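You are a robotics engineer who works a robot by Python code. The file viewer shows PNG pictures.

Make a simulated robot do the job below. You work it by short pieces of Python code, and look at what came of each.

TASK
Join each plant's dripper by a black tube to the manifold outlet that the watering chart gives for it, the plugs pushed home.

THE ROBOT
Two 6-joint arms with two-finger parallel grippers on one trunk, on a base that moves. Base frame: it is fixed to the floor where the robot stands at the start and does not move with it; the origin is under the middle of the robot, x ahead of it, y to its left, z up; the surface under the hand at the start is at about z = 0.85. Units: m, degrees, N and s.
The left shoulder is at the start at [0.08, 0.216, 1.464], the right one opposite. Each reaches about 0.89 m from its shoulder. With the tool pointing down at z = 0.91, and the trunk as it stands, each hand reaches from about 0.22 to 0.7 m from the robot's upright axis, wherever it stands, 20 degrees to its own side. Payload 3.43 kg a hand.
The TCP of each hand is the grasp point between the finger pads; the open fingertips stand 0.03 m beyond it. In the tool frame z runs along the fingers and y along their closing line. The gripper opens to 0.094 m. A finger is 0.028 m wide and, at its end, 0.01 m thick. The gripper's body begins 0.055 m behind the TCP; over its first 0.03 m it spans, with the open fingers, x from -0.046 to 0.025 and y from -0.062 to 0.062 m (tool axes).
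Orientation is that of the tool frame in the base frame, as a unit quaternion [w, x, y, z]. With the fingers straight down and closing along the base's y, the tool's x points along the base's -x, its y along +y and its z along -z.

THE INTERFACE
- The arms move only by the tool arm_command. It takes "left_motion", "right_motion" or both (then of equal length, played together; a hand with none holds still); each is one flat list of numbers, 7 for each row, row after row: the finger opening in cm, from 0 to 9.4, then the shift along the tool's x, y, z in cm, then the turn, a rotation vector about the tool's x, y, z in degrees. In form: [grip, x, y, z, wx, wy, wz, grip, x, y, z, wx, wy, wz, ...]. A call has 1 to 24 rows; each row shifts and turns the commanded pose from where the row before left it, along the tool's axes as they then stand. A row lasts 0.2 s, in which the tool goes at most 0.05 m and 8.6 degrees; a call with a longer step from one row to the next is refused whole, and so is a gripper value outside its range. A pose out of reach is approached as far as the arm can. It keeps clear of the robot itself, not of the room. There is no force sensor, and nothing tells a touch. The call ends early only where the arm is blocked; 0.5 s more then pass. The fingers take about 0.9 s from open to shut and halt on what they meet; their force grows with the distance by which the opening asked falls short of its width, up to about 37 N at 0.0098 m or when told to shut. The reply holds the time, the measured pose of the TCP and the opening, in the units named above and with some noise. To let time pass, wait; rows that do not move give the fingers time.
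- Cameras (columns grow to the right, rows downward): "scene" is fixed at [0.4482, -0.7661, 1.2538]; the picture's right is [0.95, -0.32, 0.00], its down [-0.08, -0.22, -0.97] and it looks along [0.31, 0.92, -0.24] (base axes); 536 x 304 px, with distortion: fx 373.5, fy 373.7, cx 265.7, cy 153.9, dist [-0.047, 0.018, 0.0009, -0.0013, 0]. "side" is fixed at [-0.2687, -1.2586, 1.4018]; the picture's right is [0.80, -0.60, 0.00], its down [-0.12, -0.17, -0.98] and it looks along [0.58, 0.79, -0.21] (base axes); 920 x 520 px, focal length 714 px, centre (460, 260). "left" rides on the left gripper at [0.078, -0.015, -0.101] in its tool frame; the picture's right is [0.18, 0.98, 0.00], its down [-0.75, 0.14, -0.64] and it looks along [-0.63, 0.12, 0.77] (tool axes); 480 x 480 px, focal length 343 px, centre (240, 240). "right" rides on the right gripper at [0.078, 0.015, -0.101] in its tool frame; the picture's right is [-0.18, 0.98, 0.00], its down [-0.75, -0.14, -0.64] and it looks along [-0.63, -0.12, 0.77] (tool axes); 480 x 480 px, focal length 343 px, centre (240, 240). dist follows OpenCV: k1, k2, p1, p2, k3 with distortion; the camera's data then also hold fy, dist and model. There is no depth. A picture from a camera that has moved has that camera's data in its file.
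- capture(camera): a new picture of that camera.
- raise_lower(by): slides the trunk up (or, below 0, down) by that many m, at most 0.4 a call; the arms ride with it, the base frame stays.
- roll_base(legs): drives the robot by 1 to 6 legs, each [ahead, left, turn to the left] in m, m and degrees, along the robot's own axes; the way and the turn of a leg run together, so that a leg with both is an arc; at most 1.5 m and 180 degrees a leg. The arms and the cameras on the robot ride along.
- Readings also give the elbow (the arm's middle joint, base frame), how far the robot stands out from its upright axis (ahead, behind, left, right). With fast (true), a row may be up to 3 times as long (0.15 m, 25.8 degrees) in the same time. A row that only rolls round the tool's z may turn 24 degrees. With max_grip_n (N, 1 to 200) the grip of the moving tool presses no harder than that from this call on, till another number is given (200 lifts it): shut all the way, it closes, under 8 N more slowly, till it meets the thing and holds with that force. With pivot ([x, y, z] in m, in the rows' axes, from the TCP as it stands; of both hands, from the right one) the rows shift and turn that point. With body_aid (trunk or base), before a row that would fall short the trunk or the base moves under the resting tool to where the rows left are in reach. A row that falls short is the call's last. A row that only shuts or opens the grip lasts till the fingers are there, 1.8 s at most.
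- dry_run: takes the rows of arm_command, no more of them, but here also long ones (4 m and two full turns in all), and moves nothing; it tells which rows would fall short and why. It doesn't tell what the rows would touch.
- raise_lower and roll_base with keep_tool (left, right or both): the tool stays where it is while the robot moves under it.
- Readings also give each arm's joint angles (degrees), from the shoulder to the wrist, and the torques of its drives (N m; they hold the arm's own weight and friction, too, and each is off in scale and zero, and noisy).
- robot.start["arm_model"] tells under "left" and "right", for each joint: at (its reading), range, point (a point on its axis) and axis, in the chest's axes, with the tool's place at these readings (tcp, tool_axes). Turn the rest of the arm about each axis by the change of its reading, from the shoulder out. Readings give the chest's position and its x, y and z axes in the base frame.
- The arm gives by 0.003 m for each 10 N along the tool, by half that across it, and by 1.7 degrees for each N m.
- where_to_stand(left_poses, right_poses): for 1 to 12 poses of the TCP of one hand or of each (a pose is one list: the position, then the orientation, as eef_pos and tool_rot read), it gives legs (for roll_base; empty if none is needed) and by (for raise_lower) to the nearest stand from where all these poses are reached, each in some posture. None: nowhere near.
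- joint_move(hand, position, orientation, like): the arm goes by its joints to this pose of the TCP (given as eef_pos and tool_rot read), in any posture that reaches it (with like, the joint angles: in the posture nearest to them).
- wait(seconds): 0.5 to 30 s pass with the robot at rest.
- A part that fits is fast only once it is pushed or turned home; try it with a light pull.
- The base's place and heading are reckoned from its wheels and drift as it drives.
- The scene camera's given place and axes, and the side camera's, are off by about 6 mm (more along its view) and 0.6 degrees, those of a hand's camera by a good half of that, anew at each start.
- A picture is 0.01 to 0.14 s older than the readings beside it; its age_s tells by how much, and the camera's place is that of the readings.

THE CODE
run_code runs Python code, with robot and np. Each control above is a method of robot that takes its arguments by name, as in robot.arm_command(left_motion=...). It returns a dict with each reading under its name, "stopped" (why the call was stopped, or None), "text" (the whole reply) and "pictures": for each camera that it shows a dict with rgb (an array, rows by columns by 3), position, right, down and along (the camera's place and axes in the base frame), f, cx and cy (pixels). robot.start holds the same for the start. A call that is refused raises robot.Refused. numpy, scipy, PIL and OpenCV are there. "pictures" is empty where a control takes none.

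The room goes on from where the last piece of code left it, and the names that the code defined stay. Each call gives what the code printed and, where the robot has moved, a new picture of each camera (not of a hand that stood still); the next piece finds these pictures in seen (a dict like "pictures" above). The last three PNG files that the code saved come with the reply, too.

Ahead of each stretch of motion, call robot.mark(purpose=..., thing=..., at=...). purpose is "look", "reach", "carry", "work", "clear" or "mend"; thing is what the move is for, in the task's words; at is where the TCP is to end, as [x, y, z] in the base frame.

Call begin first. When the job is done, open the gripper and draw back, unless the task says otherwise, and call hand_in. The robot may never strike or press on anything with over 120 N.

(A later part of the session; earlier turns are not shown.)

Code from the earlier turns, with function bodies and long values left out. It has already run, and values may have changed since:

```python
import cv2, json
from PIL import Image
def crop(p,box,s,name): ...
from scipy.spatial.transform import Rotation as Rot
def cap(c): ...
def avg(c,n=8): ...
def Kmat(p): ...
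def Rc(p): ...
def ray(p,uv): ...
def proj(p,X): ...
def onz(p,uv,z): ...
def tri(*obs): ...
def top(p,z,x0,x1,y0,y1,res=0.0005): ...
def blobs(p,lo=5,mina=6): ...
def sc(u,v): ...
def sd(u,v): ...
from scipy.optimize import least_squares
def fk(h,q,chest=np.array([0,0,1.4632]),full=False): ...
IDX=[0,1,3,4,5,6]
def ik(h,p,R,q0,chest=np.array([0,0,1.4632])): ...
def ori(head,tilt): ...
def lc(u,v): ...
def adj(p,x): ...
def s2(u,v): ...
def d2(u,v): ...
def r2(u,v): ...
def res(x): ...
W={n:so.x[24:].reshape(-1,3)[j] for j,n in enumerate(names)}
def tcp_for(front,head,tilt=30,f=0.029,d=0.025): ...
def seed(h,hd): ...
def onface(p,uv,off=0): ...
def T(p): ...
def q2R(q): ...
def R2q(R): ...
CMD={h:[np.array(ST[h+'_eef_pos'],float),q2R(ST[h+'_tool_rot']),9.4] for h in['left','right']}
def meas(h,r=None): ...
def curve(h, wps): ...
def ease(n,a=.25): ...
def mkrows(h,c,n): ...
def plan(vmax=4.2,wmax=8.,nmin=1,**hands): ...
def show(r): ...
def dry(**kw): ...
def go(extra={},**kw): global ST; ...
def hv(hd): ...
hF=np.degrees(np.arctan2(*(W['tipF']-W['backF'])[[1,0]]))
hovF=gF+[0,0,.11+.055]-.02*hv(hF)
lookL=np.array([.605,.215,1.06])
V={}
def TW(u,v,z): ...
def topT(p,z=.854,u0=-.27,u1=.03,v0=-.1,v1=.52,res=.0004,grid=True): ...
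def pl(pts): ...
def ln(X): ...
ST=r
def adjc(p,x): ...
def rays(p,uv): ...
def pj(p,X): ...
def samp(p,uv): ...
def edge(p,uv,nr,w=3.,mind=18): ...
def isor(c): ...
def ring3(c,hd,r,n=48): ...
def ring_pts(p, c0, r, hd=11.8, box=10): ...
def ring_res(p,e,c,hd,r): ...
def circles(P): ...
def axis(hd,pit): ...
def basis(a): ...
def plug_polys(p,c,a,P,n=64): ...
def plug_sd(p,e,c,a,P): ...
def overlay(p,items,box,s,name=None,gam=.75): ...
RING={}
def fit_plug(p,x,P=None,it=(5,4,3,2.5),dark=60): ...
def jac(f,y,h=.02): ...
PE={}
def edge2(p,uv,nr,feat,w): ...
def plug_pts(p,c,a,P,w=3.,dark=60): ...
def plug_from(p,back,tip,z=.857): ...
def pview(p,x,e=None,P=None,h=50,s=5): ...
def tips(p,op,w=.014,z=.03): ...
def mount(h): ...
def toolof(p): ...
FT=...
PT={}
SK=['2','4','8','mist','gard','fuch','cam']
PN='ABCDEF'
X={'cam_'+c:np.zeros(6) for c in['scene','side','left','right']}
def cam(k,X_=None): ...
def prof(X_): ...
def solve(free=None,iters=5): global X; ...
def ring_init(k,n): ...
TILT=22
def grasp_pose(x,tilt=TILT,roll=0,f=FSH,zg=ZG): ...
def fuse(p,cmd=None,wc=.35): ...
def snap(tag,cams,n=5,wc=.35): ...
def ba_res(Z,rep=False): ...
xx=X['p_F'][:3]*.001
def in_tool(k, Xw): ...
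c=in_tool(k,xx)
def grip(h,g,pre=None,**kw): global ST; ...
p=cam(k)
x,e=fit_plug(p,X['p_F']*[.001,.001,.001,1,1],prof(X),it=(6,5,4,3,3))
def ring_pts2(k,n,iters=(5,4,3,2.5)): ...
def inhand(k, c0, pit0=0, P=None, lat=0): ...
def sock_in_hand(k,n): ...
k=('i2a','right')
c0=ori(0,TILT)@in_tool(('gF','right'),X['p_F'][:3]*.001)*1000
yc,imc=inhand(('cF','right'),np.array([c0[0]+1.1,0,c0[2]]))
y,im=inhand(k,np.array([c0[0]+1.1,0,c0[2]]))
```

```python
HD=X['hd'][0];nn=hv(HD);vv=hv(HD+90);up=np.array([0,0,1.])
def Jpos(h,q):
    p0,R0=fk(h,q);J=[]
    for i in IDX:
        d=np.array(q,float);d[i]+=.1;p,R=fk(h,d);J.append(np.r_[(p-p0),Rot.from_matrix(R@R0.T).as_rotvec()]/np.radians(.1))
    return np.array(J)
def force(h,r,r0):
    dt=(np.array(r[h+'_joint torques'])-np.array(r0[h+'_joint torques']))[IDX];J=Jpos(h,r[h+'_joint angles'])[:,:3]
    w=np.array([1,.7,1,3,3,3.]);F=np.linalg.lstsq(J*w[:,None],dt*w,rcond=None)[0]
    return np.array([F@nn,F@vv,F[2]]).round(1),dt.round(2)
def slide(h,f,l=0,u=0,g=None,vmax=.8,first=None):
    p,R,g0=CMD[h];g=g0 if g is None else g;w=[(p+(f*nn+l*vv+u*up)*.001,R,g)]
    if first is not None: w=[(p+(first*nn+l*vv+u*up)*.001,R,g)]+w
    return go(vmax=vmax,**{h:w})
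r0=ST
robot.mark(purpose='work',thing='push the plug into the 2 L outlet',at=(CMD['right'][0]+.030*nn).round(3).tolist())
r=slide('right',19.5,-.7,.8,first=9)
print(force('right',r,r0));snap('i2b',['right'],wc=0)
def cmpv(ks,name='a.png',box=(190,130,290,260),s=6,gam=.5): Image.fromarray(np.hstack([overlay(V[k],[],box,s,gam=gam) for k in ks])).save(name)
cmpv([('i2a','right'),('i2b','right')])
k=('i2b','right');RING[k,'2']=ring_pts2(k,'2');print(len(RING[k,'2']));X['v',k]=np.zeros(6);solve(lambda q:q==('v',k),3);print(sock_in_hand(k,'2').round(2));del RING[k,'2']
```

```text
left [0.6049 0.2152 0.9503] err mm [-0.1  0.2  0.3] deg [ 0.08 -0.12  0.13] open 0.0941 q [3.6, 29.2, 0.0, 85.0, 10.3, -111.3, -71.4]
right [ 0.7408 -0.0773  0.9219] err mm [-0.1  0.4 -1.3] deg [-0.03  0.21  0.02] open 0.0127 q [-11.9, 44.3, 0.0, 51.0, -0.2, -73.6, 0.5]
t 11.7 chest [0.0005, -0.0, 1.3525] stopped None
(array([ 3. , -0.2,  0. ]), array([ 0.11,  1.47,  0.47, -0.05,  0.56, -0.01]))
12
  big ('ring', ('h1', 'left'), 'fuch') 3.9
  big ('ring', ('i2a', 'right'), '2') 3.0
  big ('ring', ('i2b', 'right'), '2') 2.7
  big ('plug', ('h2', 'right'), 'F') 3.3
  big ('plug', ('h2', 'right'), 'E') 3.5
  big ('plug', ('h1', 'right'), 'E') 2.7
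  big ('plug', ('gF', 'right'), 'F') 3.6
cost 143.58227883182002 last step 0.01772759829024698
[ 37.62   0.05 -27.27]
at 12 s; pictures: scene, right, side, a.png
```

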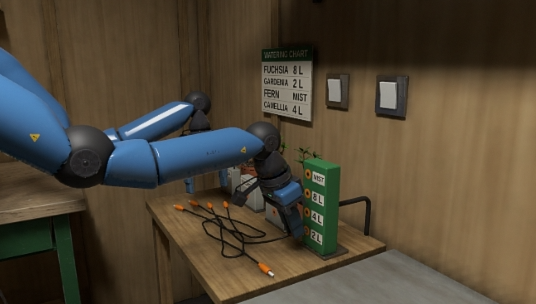

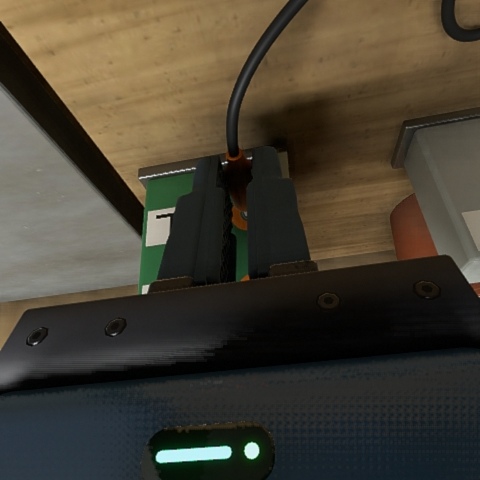

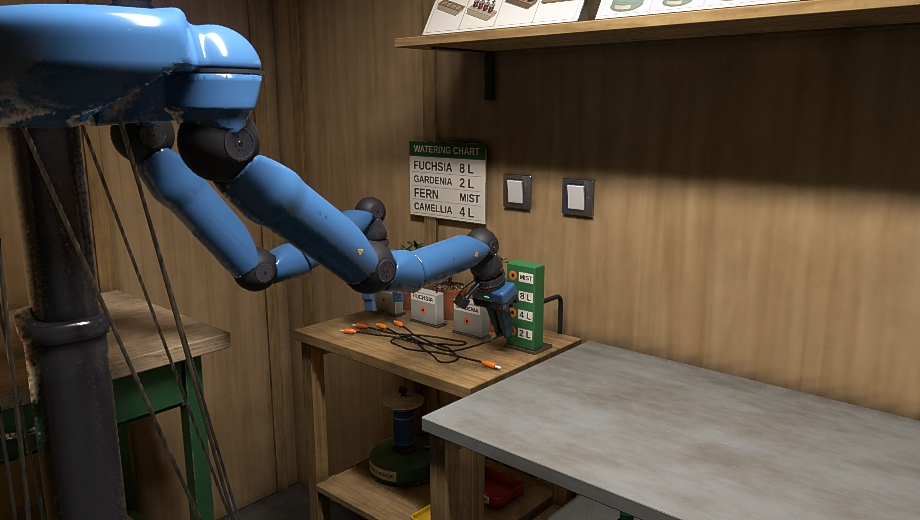

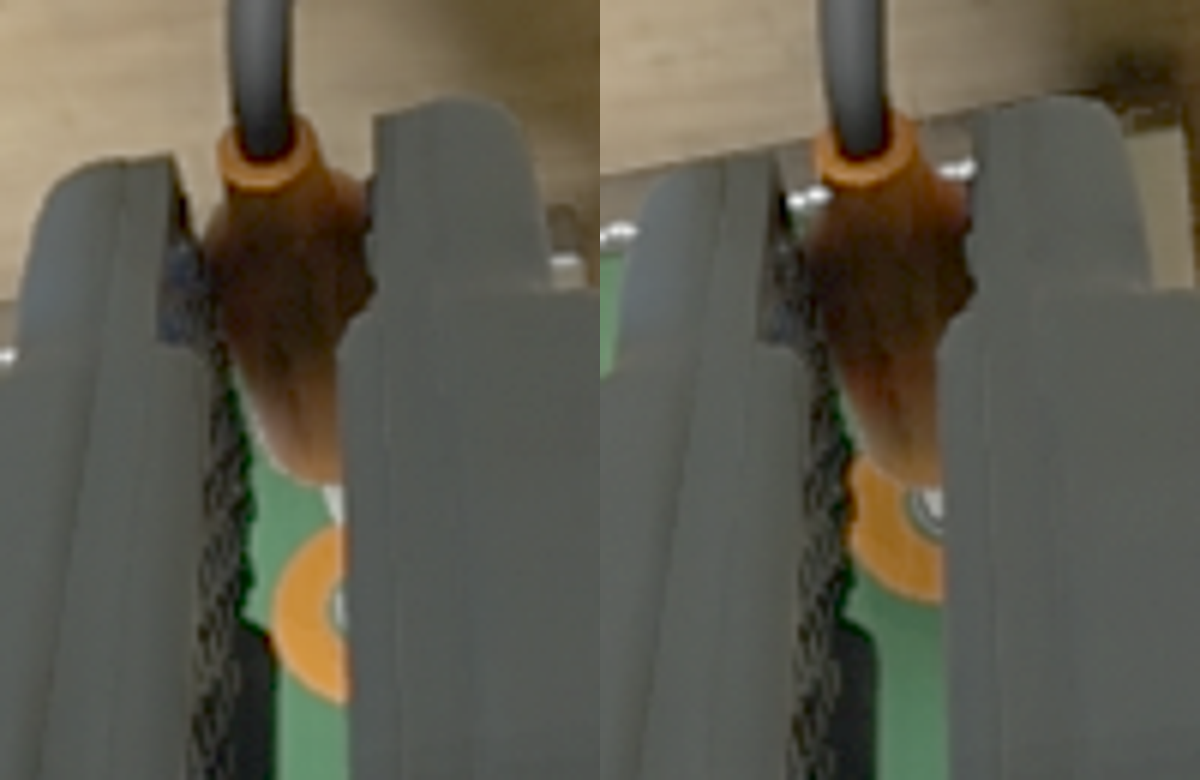

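```python
r1=ST
r=slide('right',12,vmax=.5)
print(force('right',r,r0),force('right',r,r1));snap('i2c',['right','scene','side'],wc=0)
cmpv([('i2b','right'),('i2c','right')])
def track(k1,k2,boxes):
    # pixel shift of patches between two views
    out=[]
    for b in boxes:
        a=V[k1]['rgb'][b[1]:b[3],b[0]:b[2]].astype(np.float32);im=V[k2]['rgb'].astype(np.float32)
        m=cv2.matchTemplate(im,a,cv2.TM_CCOEFF_NORMED);y0,x0=max(b[1]-45,0),max(b[0]-45,0);mm=m[y0:b[1]+45,x0:b[0]+45];j,i=np.unravel_index(mm.argmax(),mm.shape);j+=y0;i+=x0
        dx=.5*(m[j,i-1]-m[j,i+1])/(m[j,i-1]-2*m[j,i]+m[j,i+1]);dy=.5*(m[j-1,i]-m[j+1,i])/(m[j-1,i]-2*m[j,i]+m[j+1,i]);out.append([i+dx-b[0],j+dy-b[1],m[j,i]])
    return np.array(out)
crop(V['i2c','scene'],(270,195,340,265),10,'b.png')
k=('i2c','right');p=cam(k);overlay(p,[(pj(p,ring3(X['s_2']*.001,HD,.01065)),(0,255,0),1)],(120,120,320,300),5,'c.png',gam=.5);print(sock_in_hand(k,'2'))
```

```text
left [0.6031 0.2148 0.9512] err mm [-1.9 -0.2  1.2] deg [ 0.01 -0.22  0.07] open 0.0941 q [3.6, 29.2, 0.0, 85.0, 10.3, -111.3, -71.4]
right [ 0.7503 -0.0755  0.922 ] err mm [-2.3 -0.1 -1.2] deg [-0.2   0.78  0.  ] open 0.0127 q [-11.9, 47.4, 0.0, 45.1, -0.2, -71.2, 0.4]
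t 12.8 chest [-0.0011, -0.0003, 1.3542] stopped None
(array([10.8, -0.4, -2.2]), array([ 0.29,  3.03,  1.56, -0.09,  1.9 ,  0.  ])) (array([ 7.8, -0.2, -2.2]), array([ 0.18,  1.56,  1.09, -0.04,  1.34,  0.01]))
[ 27.93625351   0.42463084 -27.89991815]
at 13 s; pictures: scene, right, side, a.png, b.png, c.png
```

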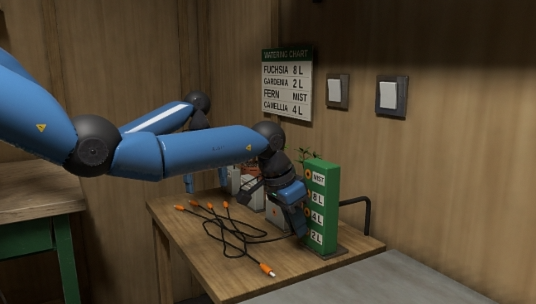

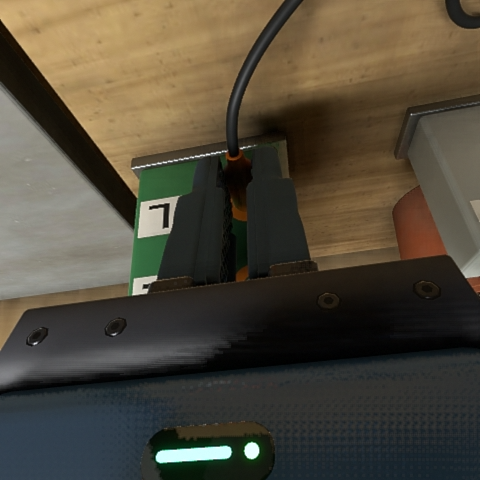

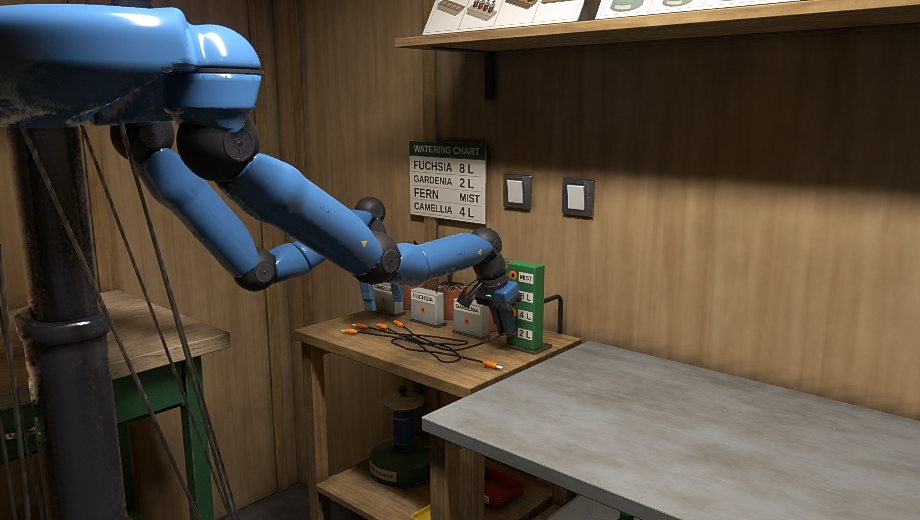

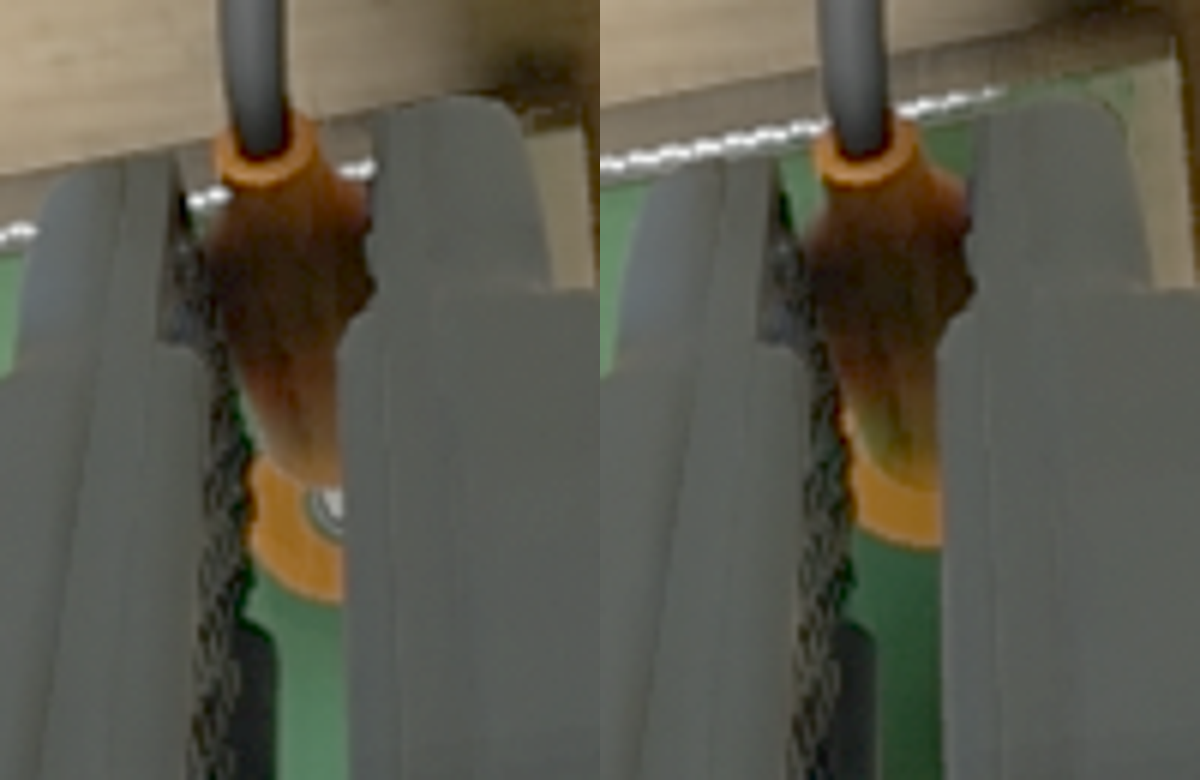

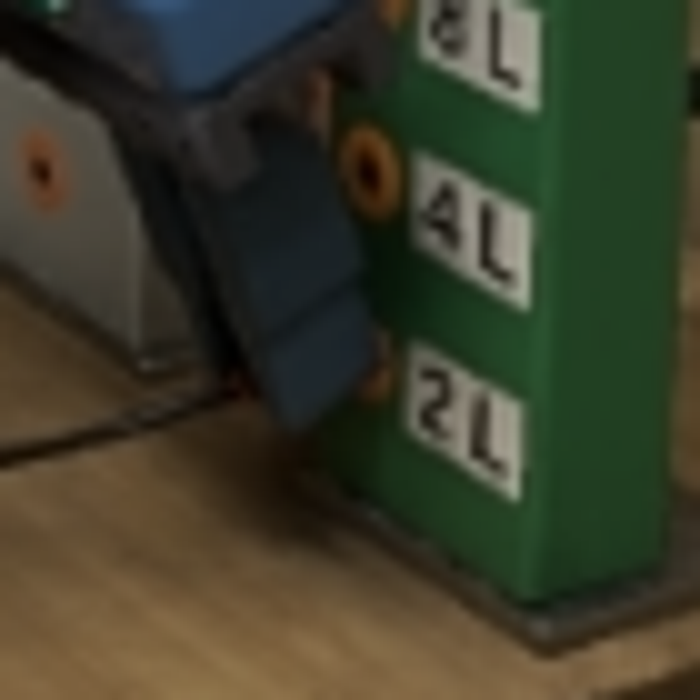

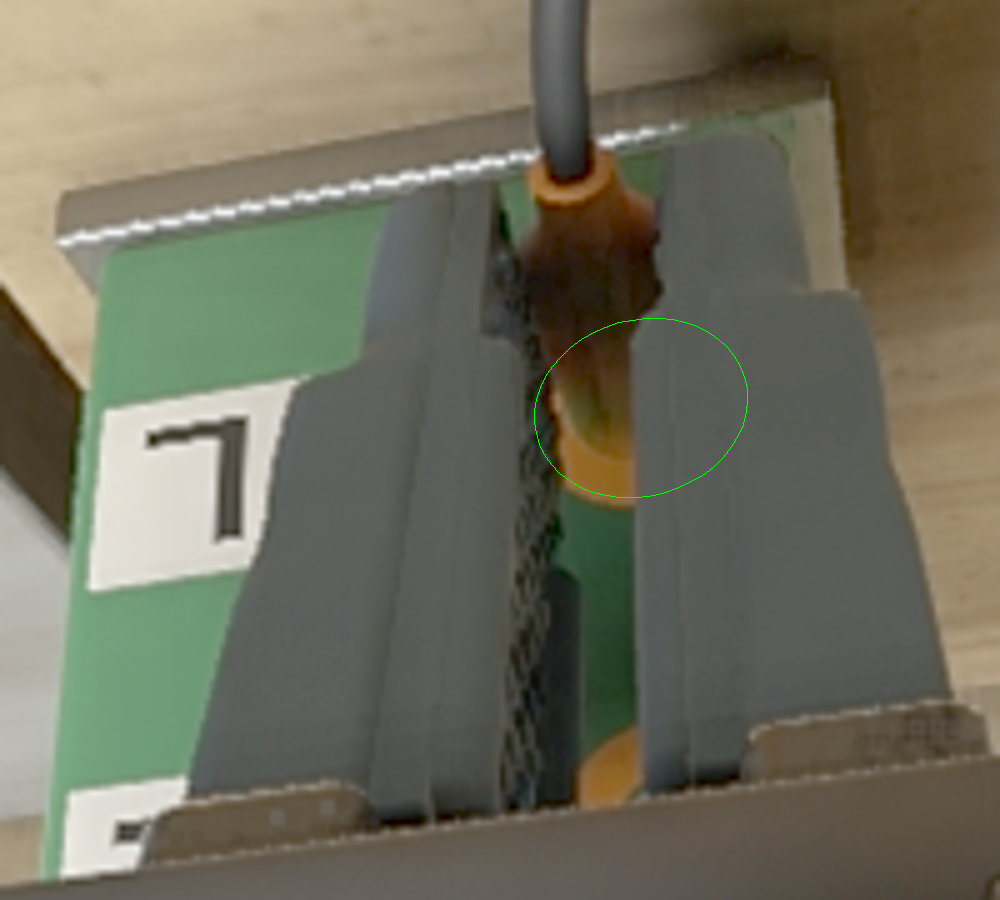

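```python
r=slide('right',4,vmax=.3)
print(force('right',r,r0));snap('i2d',['right'],wc=0)
cmpv([('i2c','right'),('i2d','right')])
print(track(('i2c','right'),('i2d','right'),[(136,200,166,240),(225,148,245,166)]),track(('i2b','right'),('i2c','right'),[(225,148,245,166)]))
```

```text
left [0.6029 0.2132 0.9513] err mm [-2.1 -1.8  1.3] deg [ 0.1  -0.28  0.08] open 0.0941 q [3.6, 29.2, 0.0, 85.0, 10.3, -111.3, -71.4]
right [ 0.7506 -0.0752  0.9226] err mm [-6.  -0.6 -0.6] deg [-0.14  1.15  0.13] open 0.0127 q [-11.9, 48.7, 0.0, 42.7, -0.2, -70.6, 0.4]
t 13.6 chest [-0.0043, 0.0001, 1.3536] stopped None
(array([16.5, -0.4, -1.2]), array([ 0.37,  6.6 ,  2.95, -0.1 ,  3.07,  0.  ]))
[[-0.84023722 -1.00161278  0.99178672]
 [-0.08469781 -0.82820986  0.8992942 ]] [[-0.01540182  0.35338885  0.67781168]]
at 14 s; pictures: scene, side, a.png
```

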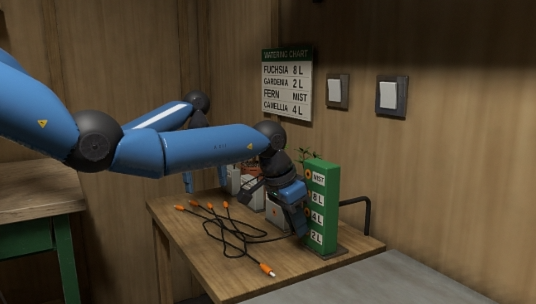

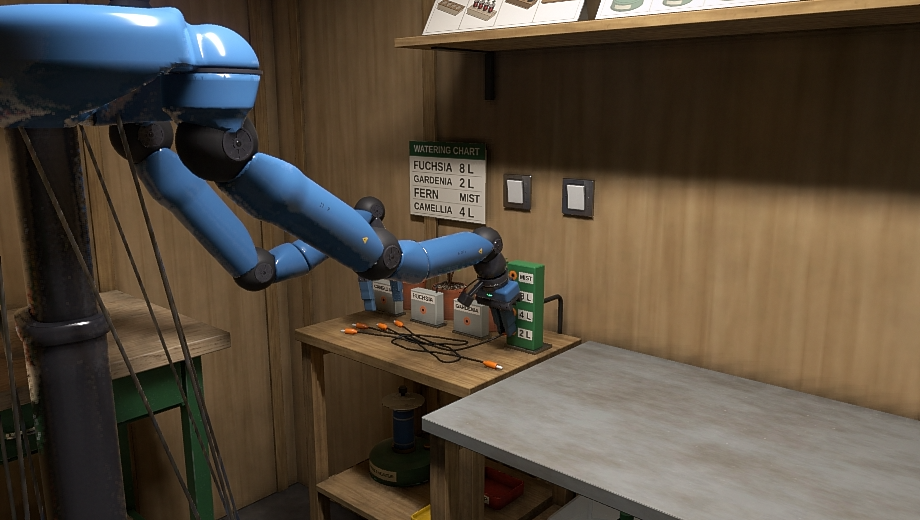

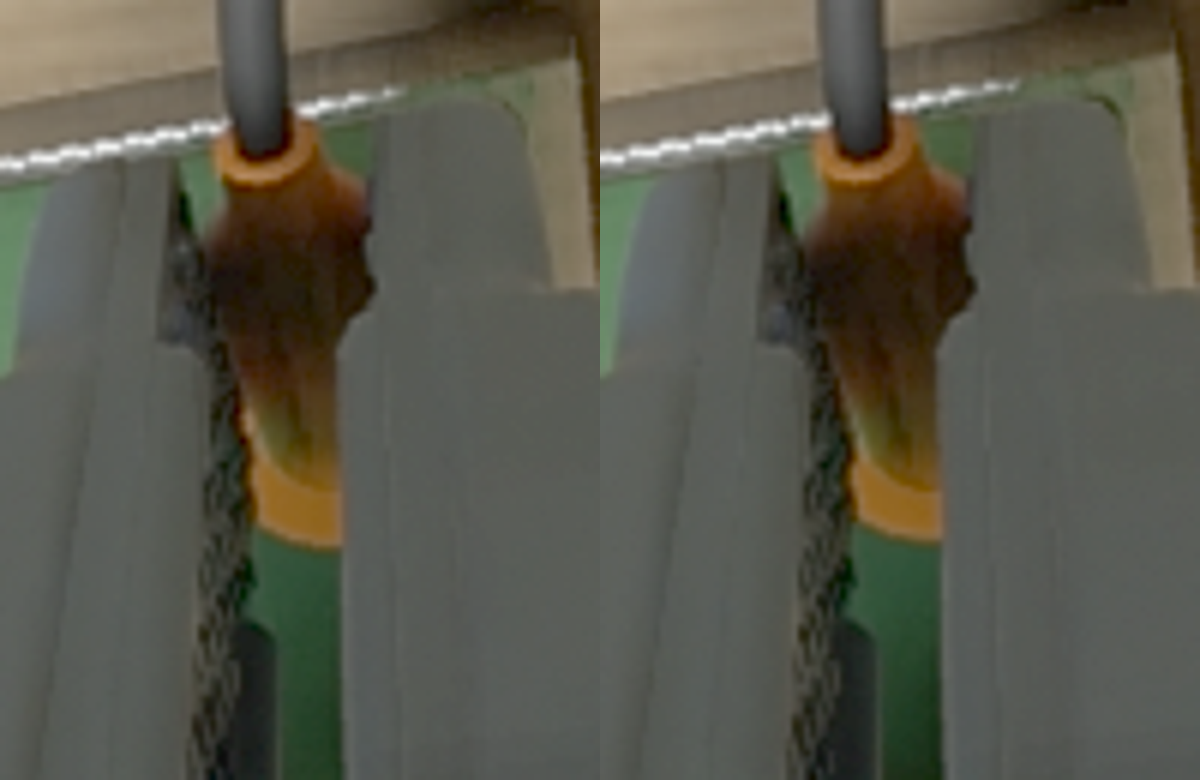

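```python
def gapplot(k,n,gaps=(0,1,2),name='a.png',s=14):
    RING[k,n]=ring_pts2(k,n);print('arc pts',len(RING[k,n]));X['v',k]=np.zeros(6)
    e=RING.pop((k,n));r=X['rr'][int(n not in SK[:4])]*.001;c=X['s_'+n]*.001;p0=cam(k)
    f=lambda y:np.r_[ring_res(adjc(p0,np.r_[0,0,0,y]),e,c,HD,r)/.15,y/1.]
    y=least_squares(f,np.zeros(3),jac=lambda y:jac(f,y)).x;p=adjc(p0,np.r_[0,0,0,y]);u=pj(p,c)[0].astype(int)
    it=[(pj(p,ring3(c,HD,r,96)),(0,255,0),1)]+[(plug_polys(p,c-nn*g*.001,nn,prof(X))[3],col,1) for g,col in zip(gaps,[(0,255,255),(255,255,0),(255,0,255)])]
    box=(u[0]-24,u[1]-18,u[0]+24,u[1]+30)
    Image.fromarray(np.hstack([overlay(p,it,box,s,gam=.6),overlay(p,[],box,s,gam=.6)])).save(name)
V['i2d','right']['rgb']=avg('right',16)['rgb']
gapplot(('i2d','right'),'2');gapplot(('i2c','right'),'2',name='b.png')
```

```text
arc pts 9
arc pts 9
at 14 s; pictures: a.png, b.png
```

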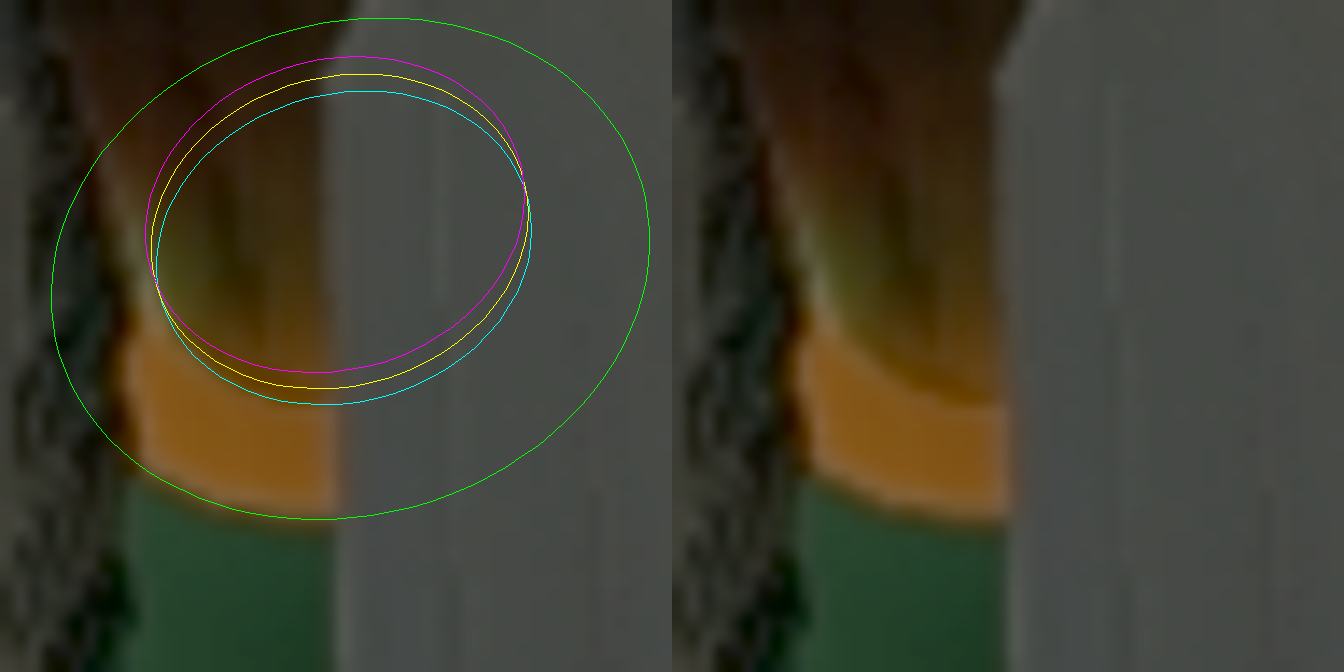

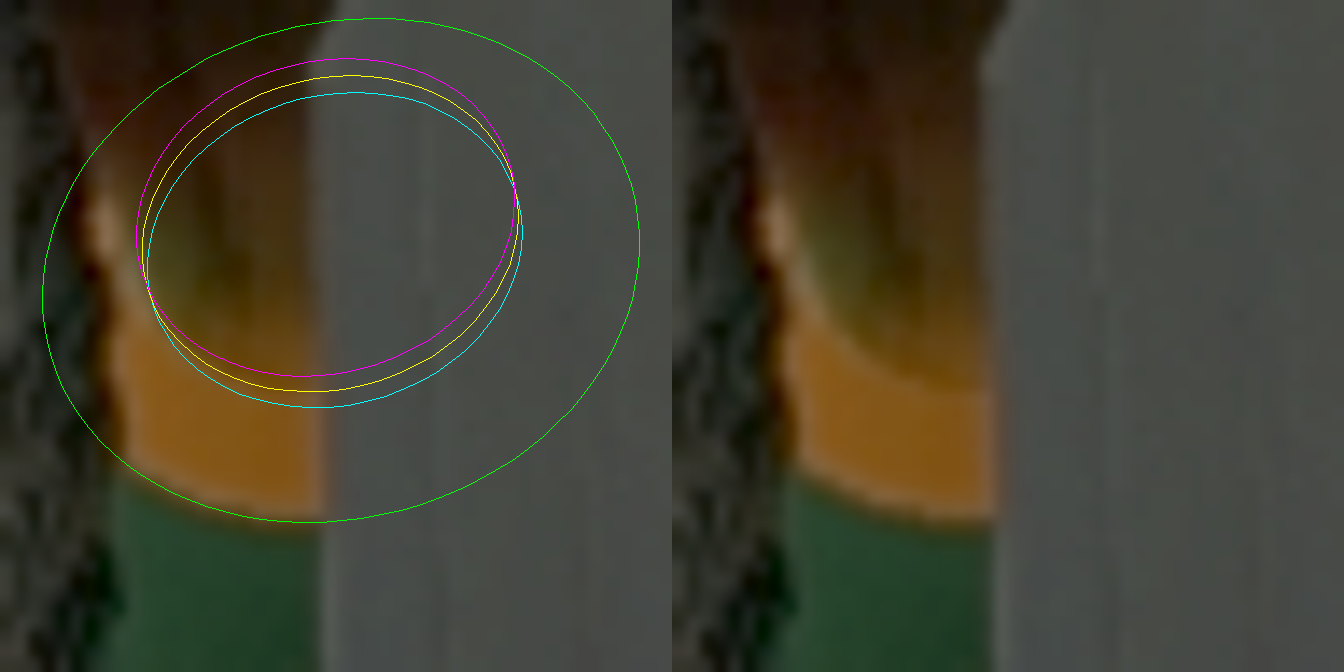

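```python
robot.mark(purpose='work',thing='light pull on the plug in the 2 L outlet',at=(CMD['right'][0]-.009*nn).round(3).tolist())
r=slide('right',-9,vmax=.4)
print(force('right',r,r0));snap('i2e',['right'],12,wc=0)
print(track(('i2d','right'),('i2e','right'),[(136,200,166,240),(225,148,245,166)]))
gapplot(('i2e','right'),'2')
```

```text
left [0.6045 0.2149 0.9493] err mm [-0.5 -0.1 -0.7] deg [ 0.07 -0.11  0.23] open 0.0941 q [3.6, 29.2, 0.0, 85.0, 10.3, -111.3, -71.4]
right [ 0.7501 -0.0751  0.9222] err mm [ 2.4  1.2 -1. ] deg [-0.11  0.09 -0.11] open 0.0127 q [-11.9, 46.4, 0.0, 47.2, -0.4, -71.7, 0.6]
t 14.5 chest [0.0021, -0.0004, 1.3538] stopped None
(array([-1.5,  1.7,  1.4]), array([-1.32,  0.17,  0.34,  0.27, -0.18, -0.01]))
[[ 0.02966548 -0.09381587  0.98950803]
 [-0.25566933 -0.73117083  0.88324791]]
arc pts 9
at 14 s; pictures: scene, left, side, a.png
```

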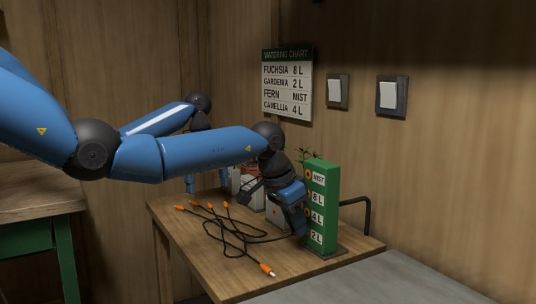

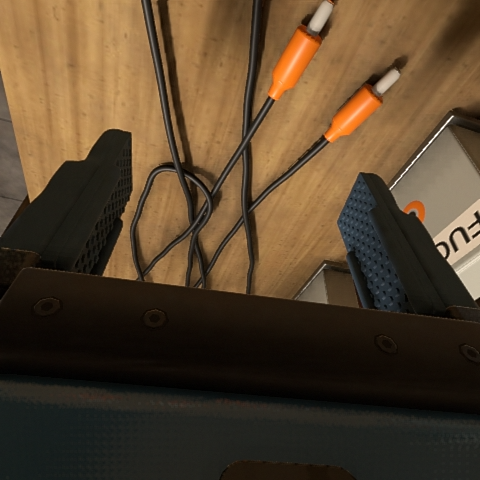

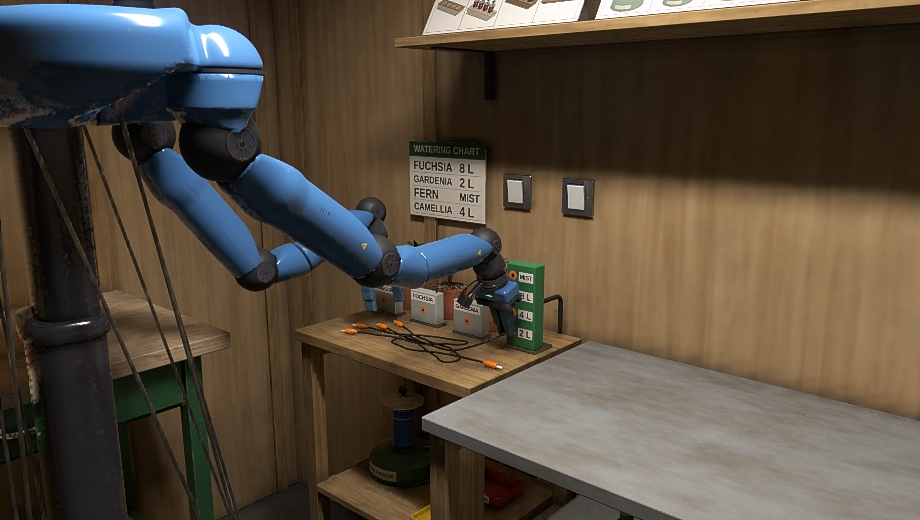

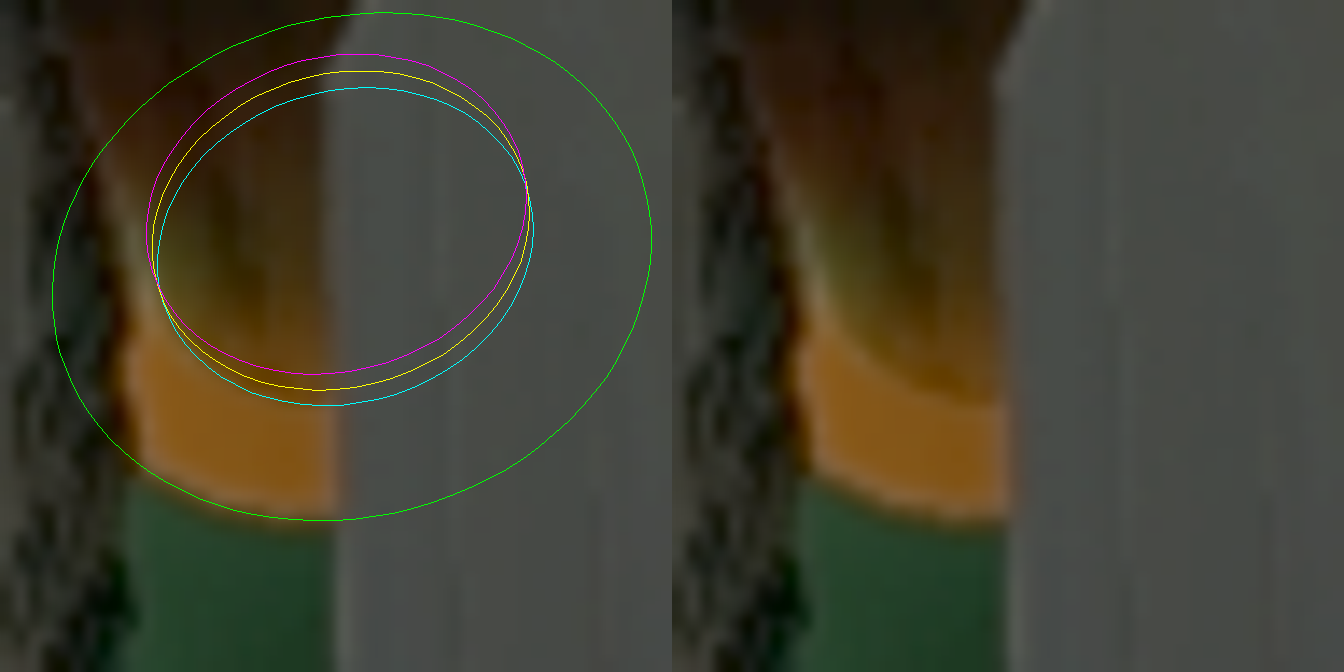

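```python
snap('h3',['left'],8)
O2=np.array([*X['s_2'][:2]*.001,0]);W['2']=X['s_2']*.001
def locate(k,back,tip,it=(5,4,3,3),dark=60):
    p=cam(k);x=plug_from(p,np.array(back,float),np.array(tip,float),X['zp'][0]*.001);x,e=fit_plug(p,x,prof(X),it=it);return x,e,pview(p,x,e,prof(X),h=55,s=5)
k=('h3','left')
xD,eD,i1=locate(k,(328,138),(397,71));xC,eC,i2=locate(k,(273,97),(329,2));print(xD,T(xD[:3]),xC,T(xC[:3]))
Image.fromarray(np.hstack([i1,i2])).save('a.png')
BOX={'gard':(-.049,.041),'fuch':(-.049,.041),'cam':(-.049,.041)}
def body_pts(p,R,hw=.062):
    a=[[x,y,z] for x in np.linspace(-.025,.025,6) for y in(-hw,hw) for z in(-.055,-.07,-.085,-.1)]+[[-.046,y,z] for y in(-.03,.03) for z in(-.065,-.1)]
    return p+np.array(a)@R.T
def clear(p,R):
    P=np.array([T(q) for q in body_pts(p,R)]);out={}
    for n,(a,b) in BOX.items():
        v=T(X['s_'+n]*.001)[1];lo=np.array([0,v+a,.85]);hi=np.array([.04,v+b,.941]);d=np.maximum(lo-P,P-hi);out[n]=round(1000*min(np.linalg.norm(np.maximum(d,0),axis=1)+np.minimum(d.max(1),0)),1)
    return out
xm=lambda x:x*[1000,1000,1000,1,1]
for t in(22,18):
    g,Rg=grasp_pose(xm(xD),t);print(t,g,clear(g,Rg))
def chk(h,p,R,hd,dzs=(-.11,-.14,-.17)):
    q0=seed(h,hd)
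    if h=='right': q0[6]=-hd+10 if False else -(hd-10)
    return [(dz,)+tuple((lambda q,e:(round(e,1),q.round(0)[[3,5,6]].tolist()))(*ik(h,p,R,q0,np.array([0,0,1.4632+dz])))) for dz in dzs]
print('D',chk('left',*grasp_pose(xm(xD)),85),'\nD up',chk('left',grasp_pose(xm(xD))[0]+[0,0,.05],grasp_pose(xm(xD))[1],85))
for n in['4','8']:
  for roll in(0,-15):
    Rr_=Rot.from_rotvec(nn*np.radians(roll)).as_matrix();print(n,roll,chk('left',X['s_'+n]*.001+Rr_@(-.02*nn+.0275*up),Rr_@ori(HD,TILT),HD))
def fake(h,p,R):
    o,M=mount(h);q=dict(V['h2',h]);q['position']=p+R@o;q['right'],q['down'],q['along']=M@R.T;return q
for u,v,z,hd,t in[(-.07,-.19,1.0,52,30),(-.09,-.2,1.02,50,28),(-.08,-.2,1.05,52,26)]:
    p=TW(u,v,z);print(p,pj(fake('right',p,ori(hd,t)),[X['s_'+n]*.001 for n in['2','4','8']]).round(0).tolist(),pj(fake('right',p-.06*up,ori(hd,t)),[X['s_'+n]*.001 for n in['2','4','8']]).round(0).tolist(),chk('right',p,ori(hd,t),hd,(-.11,)))
```

```text
[ 0.66293253  0.25078257  0.85743211 84.06176245  0.        ] [-0.0492  0.3372  0.8574] [ 0.61567883  0.25710193  0.85743211 91.97693243  0.        ] [-0.0942  0.3527  0.8574]
22 [0.66008748 0.22343014 0.8853    ] {'gard': np.float64(63.3), 'fuch': np.float64(0.9), 'cam': np.float64(76.9)}
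18 [0.66008748 0.22343014 0.8853    ] {'gard': np.float64(68.5), 'fuch': np.float64(1.2), 'cam': np.float64(71.4)}
D [(-0.11, np.float64(0.0), [54.0, -93.0, 90.0]), (-0.14, np.float64(0.0), [59.0, -98.0, 88.0]), (-0.17, np.float64(0.0), [64.0, -103.0, 86.0])] 
D up [(-0.11, np.float64(0.0), [63.0, -101.0, 86.0]), (-0.14, np.float64(0.0), [67.0, -106.0, 84.0]), (-0.17, np.float64(0.0), [70.0, -110.0, 83.0])]
4 0 [(-0.11, np.float64(14.3), [12.0, -60.0, 43.0]), (-0.14, np.float64(8.6), [12.0, -64.0, 42.0]), (-0.17, np.float64(3.9), [12.0, -67.0, 42.0])]
4 -15 [(-0.11, np.float64(0.0), [32.0, -63.0, 37.0]), (-0.14, np.float64(0.0), [39.0, -69.0, 37.0]), (-0.17, np.float64(0.0), [44.0, -74.0, 37.0])]
8 0 [(-0.11, np.float64(6.3), [12.0, -65.0, 42.0]), (-0.14, np.float64(2.1), [12.0, -69.0, 41.0]), (-0.17, np.float64(0.0), [21.0, -76.0, 40.0])]
8 -15 [(-0.11, np.float64(0.0), [41.0, -72.0, 37.0]), (-0.14, np.float64(0.0), [46.0, -76.0, 37.0]), (-0.17, np.float64(0.0), [49.0, -81.0, 37.0])]
[ 0.74681318 -0.27010893  1.        ] [[364.0, 178.0], [375.0, 221.0], [387.0, 269.0]] [[380.0, 239.0], [392.0, 288.0], [406.0, 343.0]] [(-0.11, np.float64(0.0), [52.0, -88.0, -62.0])]
[ 0.7291874  -0.28386872  1.02      ] [[359.0, 178.0], [369.0, 217.0], [380.0, 260.0]] [[373.0, 233.0], [385.0, 278.0], [398.0, 328.0]] [(-0.11, np.float64(0.0), [61.0, -95.0, -58.0])]
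[ 0.73898967 -0.28188996  1.05      ] [[354.0, 159.0], [363.0, 196.0], [374.0, 236.0]] [[367.0, 210.0], [378.0, 252.0], [391.0, 299.0]] [(-0.11, np.float64(0.0), [58.0, -98.0, -59.0])]
at 14 s; pictures: a.png
```

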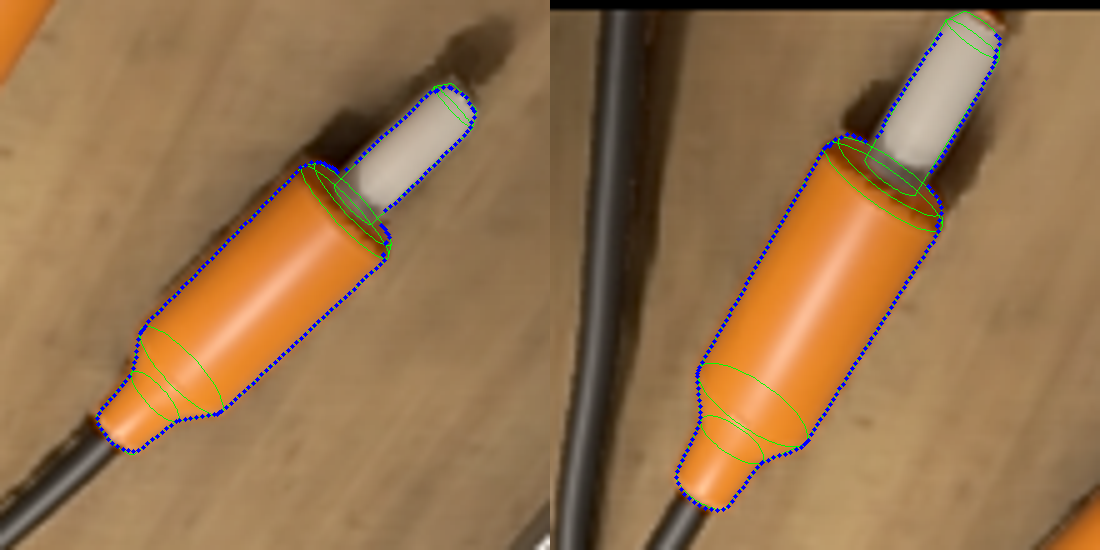

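```python
park=TW(-.09,-.2,1.03);Rpark=ori(50,28)
robot.mark(purpose='clear',thing='plug in the 2 L outlet',at=park.round(3).tolist())
grip('right',3.0)
p0,R0,_=CMD['right']
go(right=[(p0-.012*nn+.022*up,R0,3.0),(p0-.04*nn+.05*up-.02*vv,ori(18,24),3.0),(park,Rpark,3.0)],left=[(np.array([.60,.195,.975]),ori(0,18),6.5)])
snap('h4',['left','right','scene','side'],8)
crop(V['h4','left'],(0,0,480,320),3,'a.png');crop(V['h4','right'],(300,110,440,270),7,'b.png')
```

```text
left [0.6054 0.2148 0.9503] err mm [ 0.4 -0.2  0.3] deg [ 0.07 -0.11  0.23] open 0.0941 q [3.6, 29.2, 0.0, 85.0, 10.3, -111.3, -71.4]
right [ 0.7488 -0.0746  0.9228] err mm [ 1.1  1.7 -0.4] deg [-0.09  0.21  0.36] open 0.0298 q [-11.9, 46.3, 0.0, 47.4, -0.1, -71.8, 0.1]
t 15.7 chest [0.0003, -0.0003, 1.3548] stopped None
left [0.6003 0.1944 0.9759] err mm [ 0.3 -0.6  0.9] deg [-0.1  -0.19 -0.13] open 0.0649 q [-2.7, 21.8, 0.0, 100.8, -0.9, -104.4, 2.4]
right [ 0.7322 -0.2834  1.0297] err mm [ 3.   0.5 -0.3] deg [-0.01  0.29 -0.09] open 0.0298 q [13.5, 48.3, 0.0, 61.3, 24.9, -95.8, -57.9]
t 18.4 chest [0.0003, -0.0004, 1.3548] stopped None
at 18 s; pictures: scene, right, left, side, a.png, b.png
```

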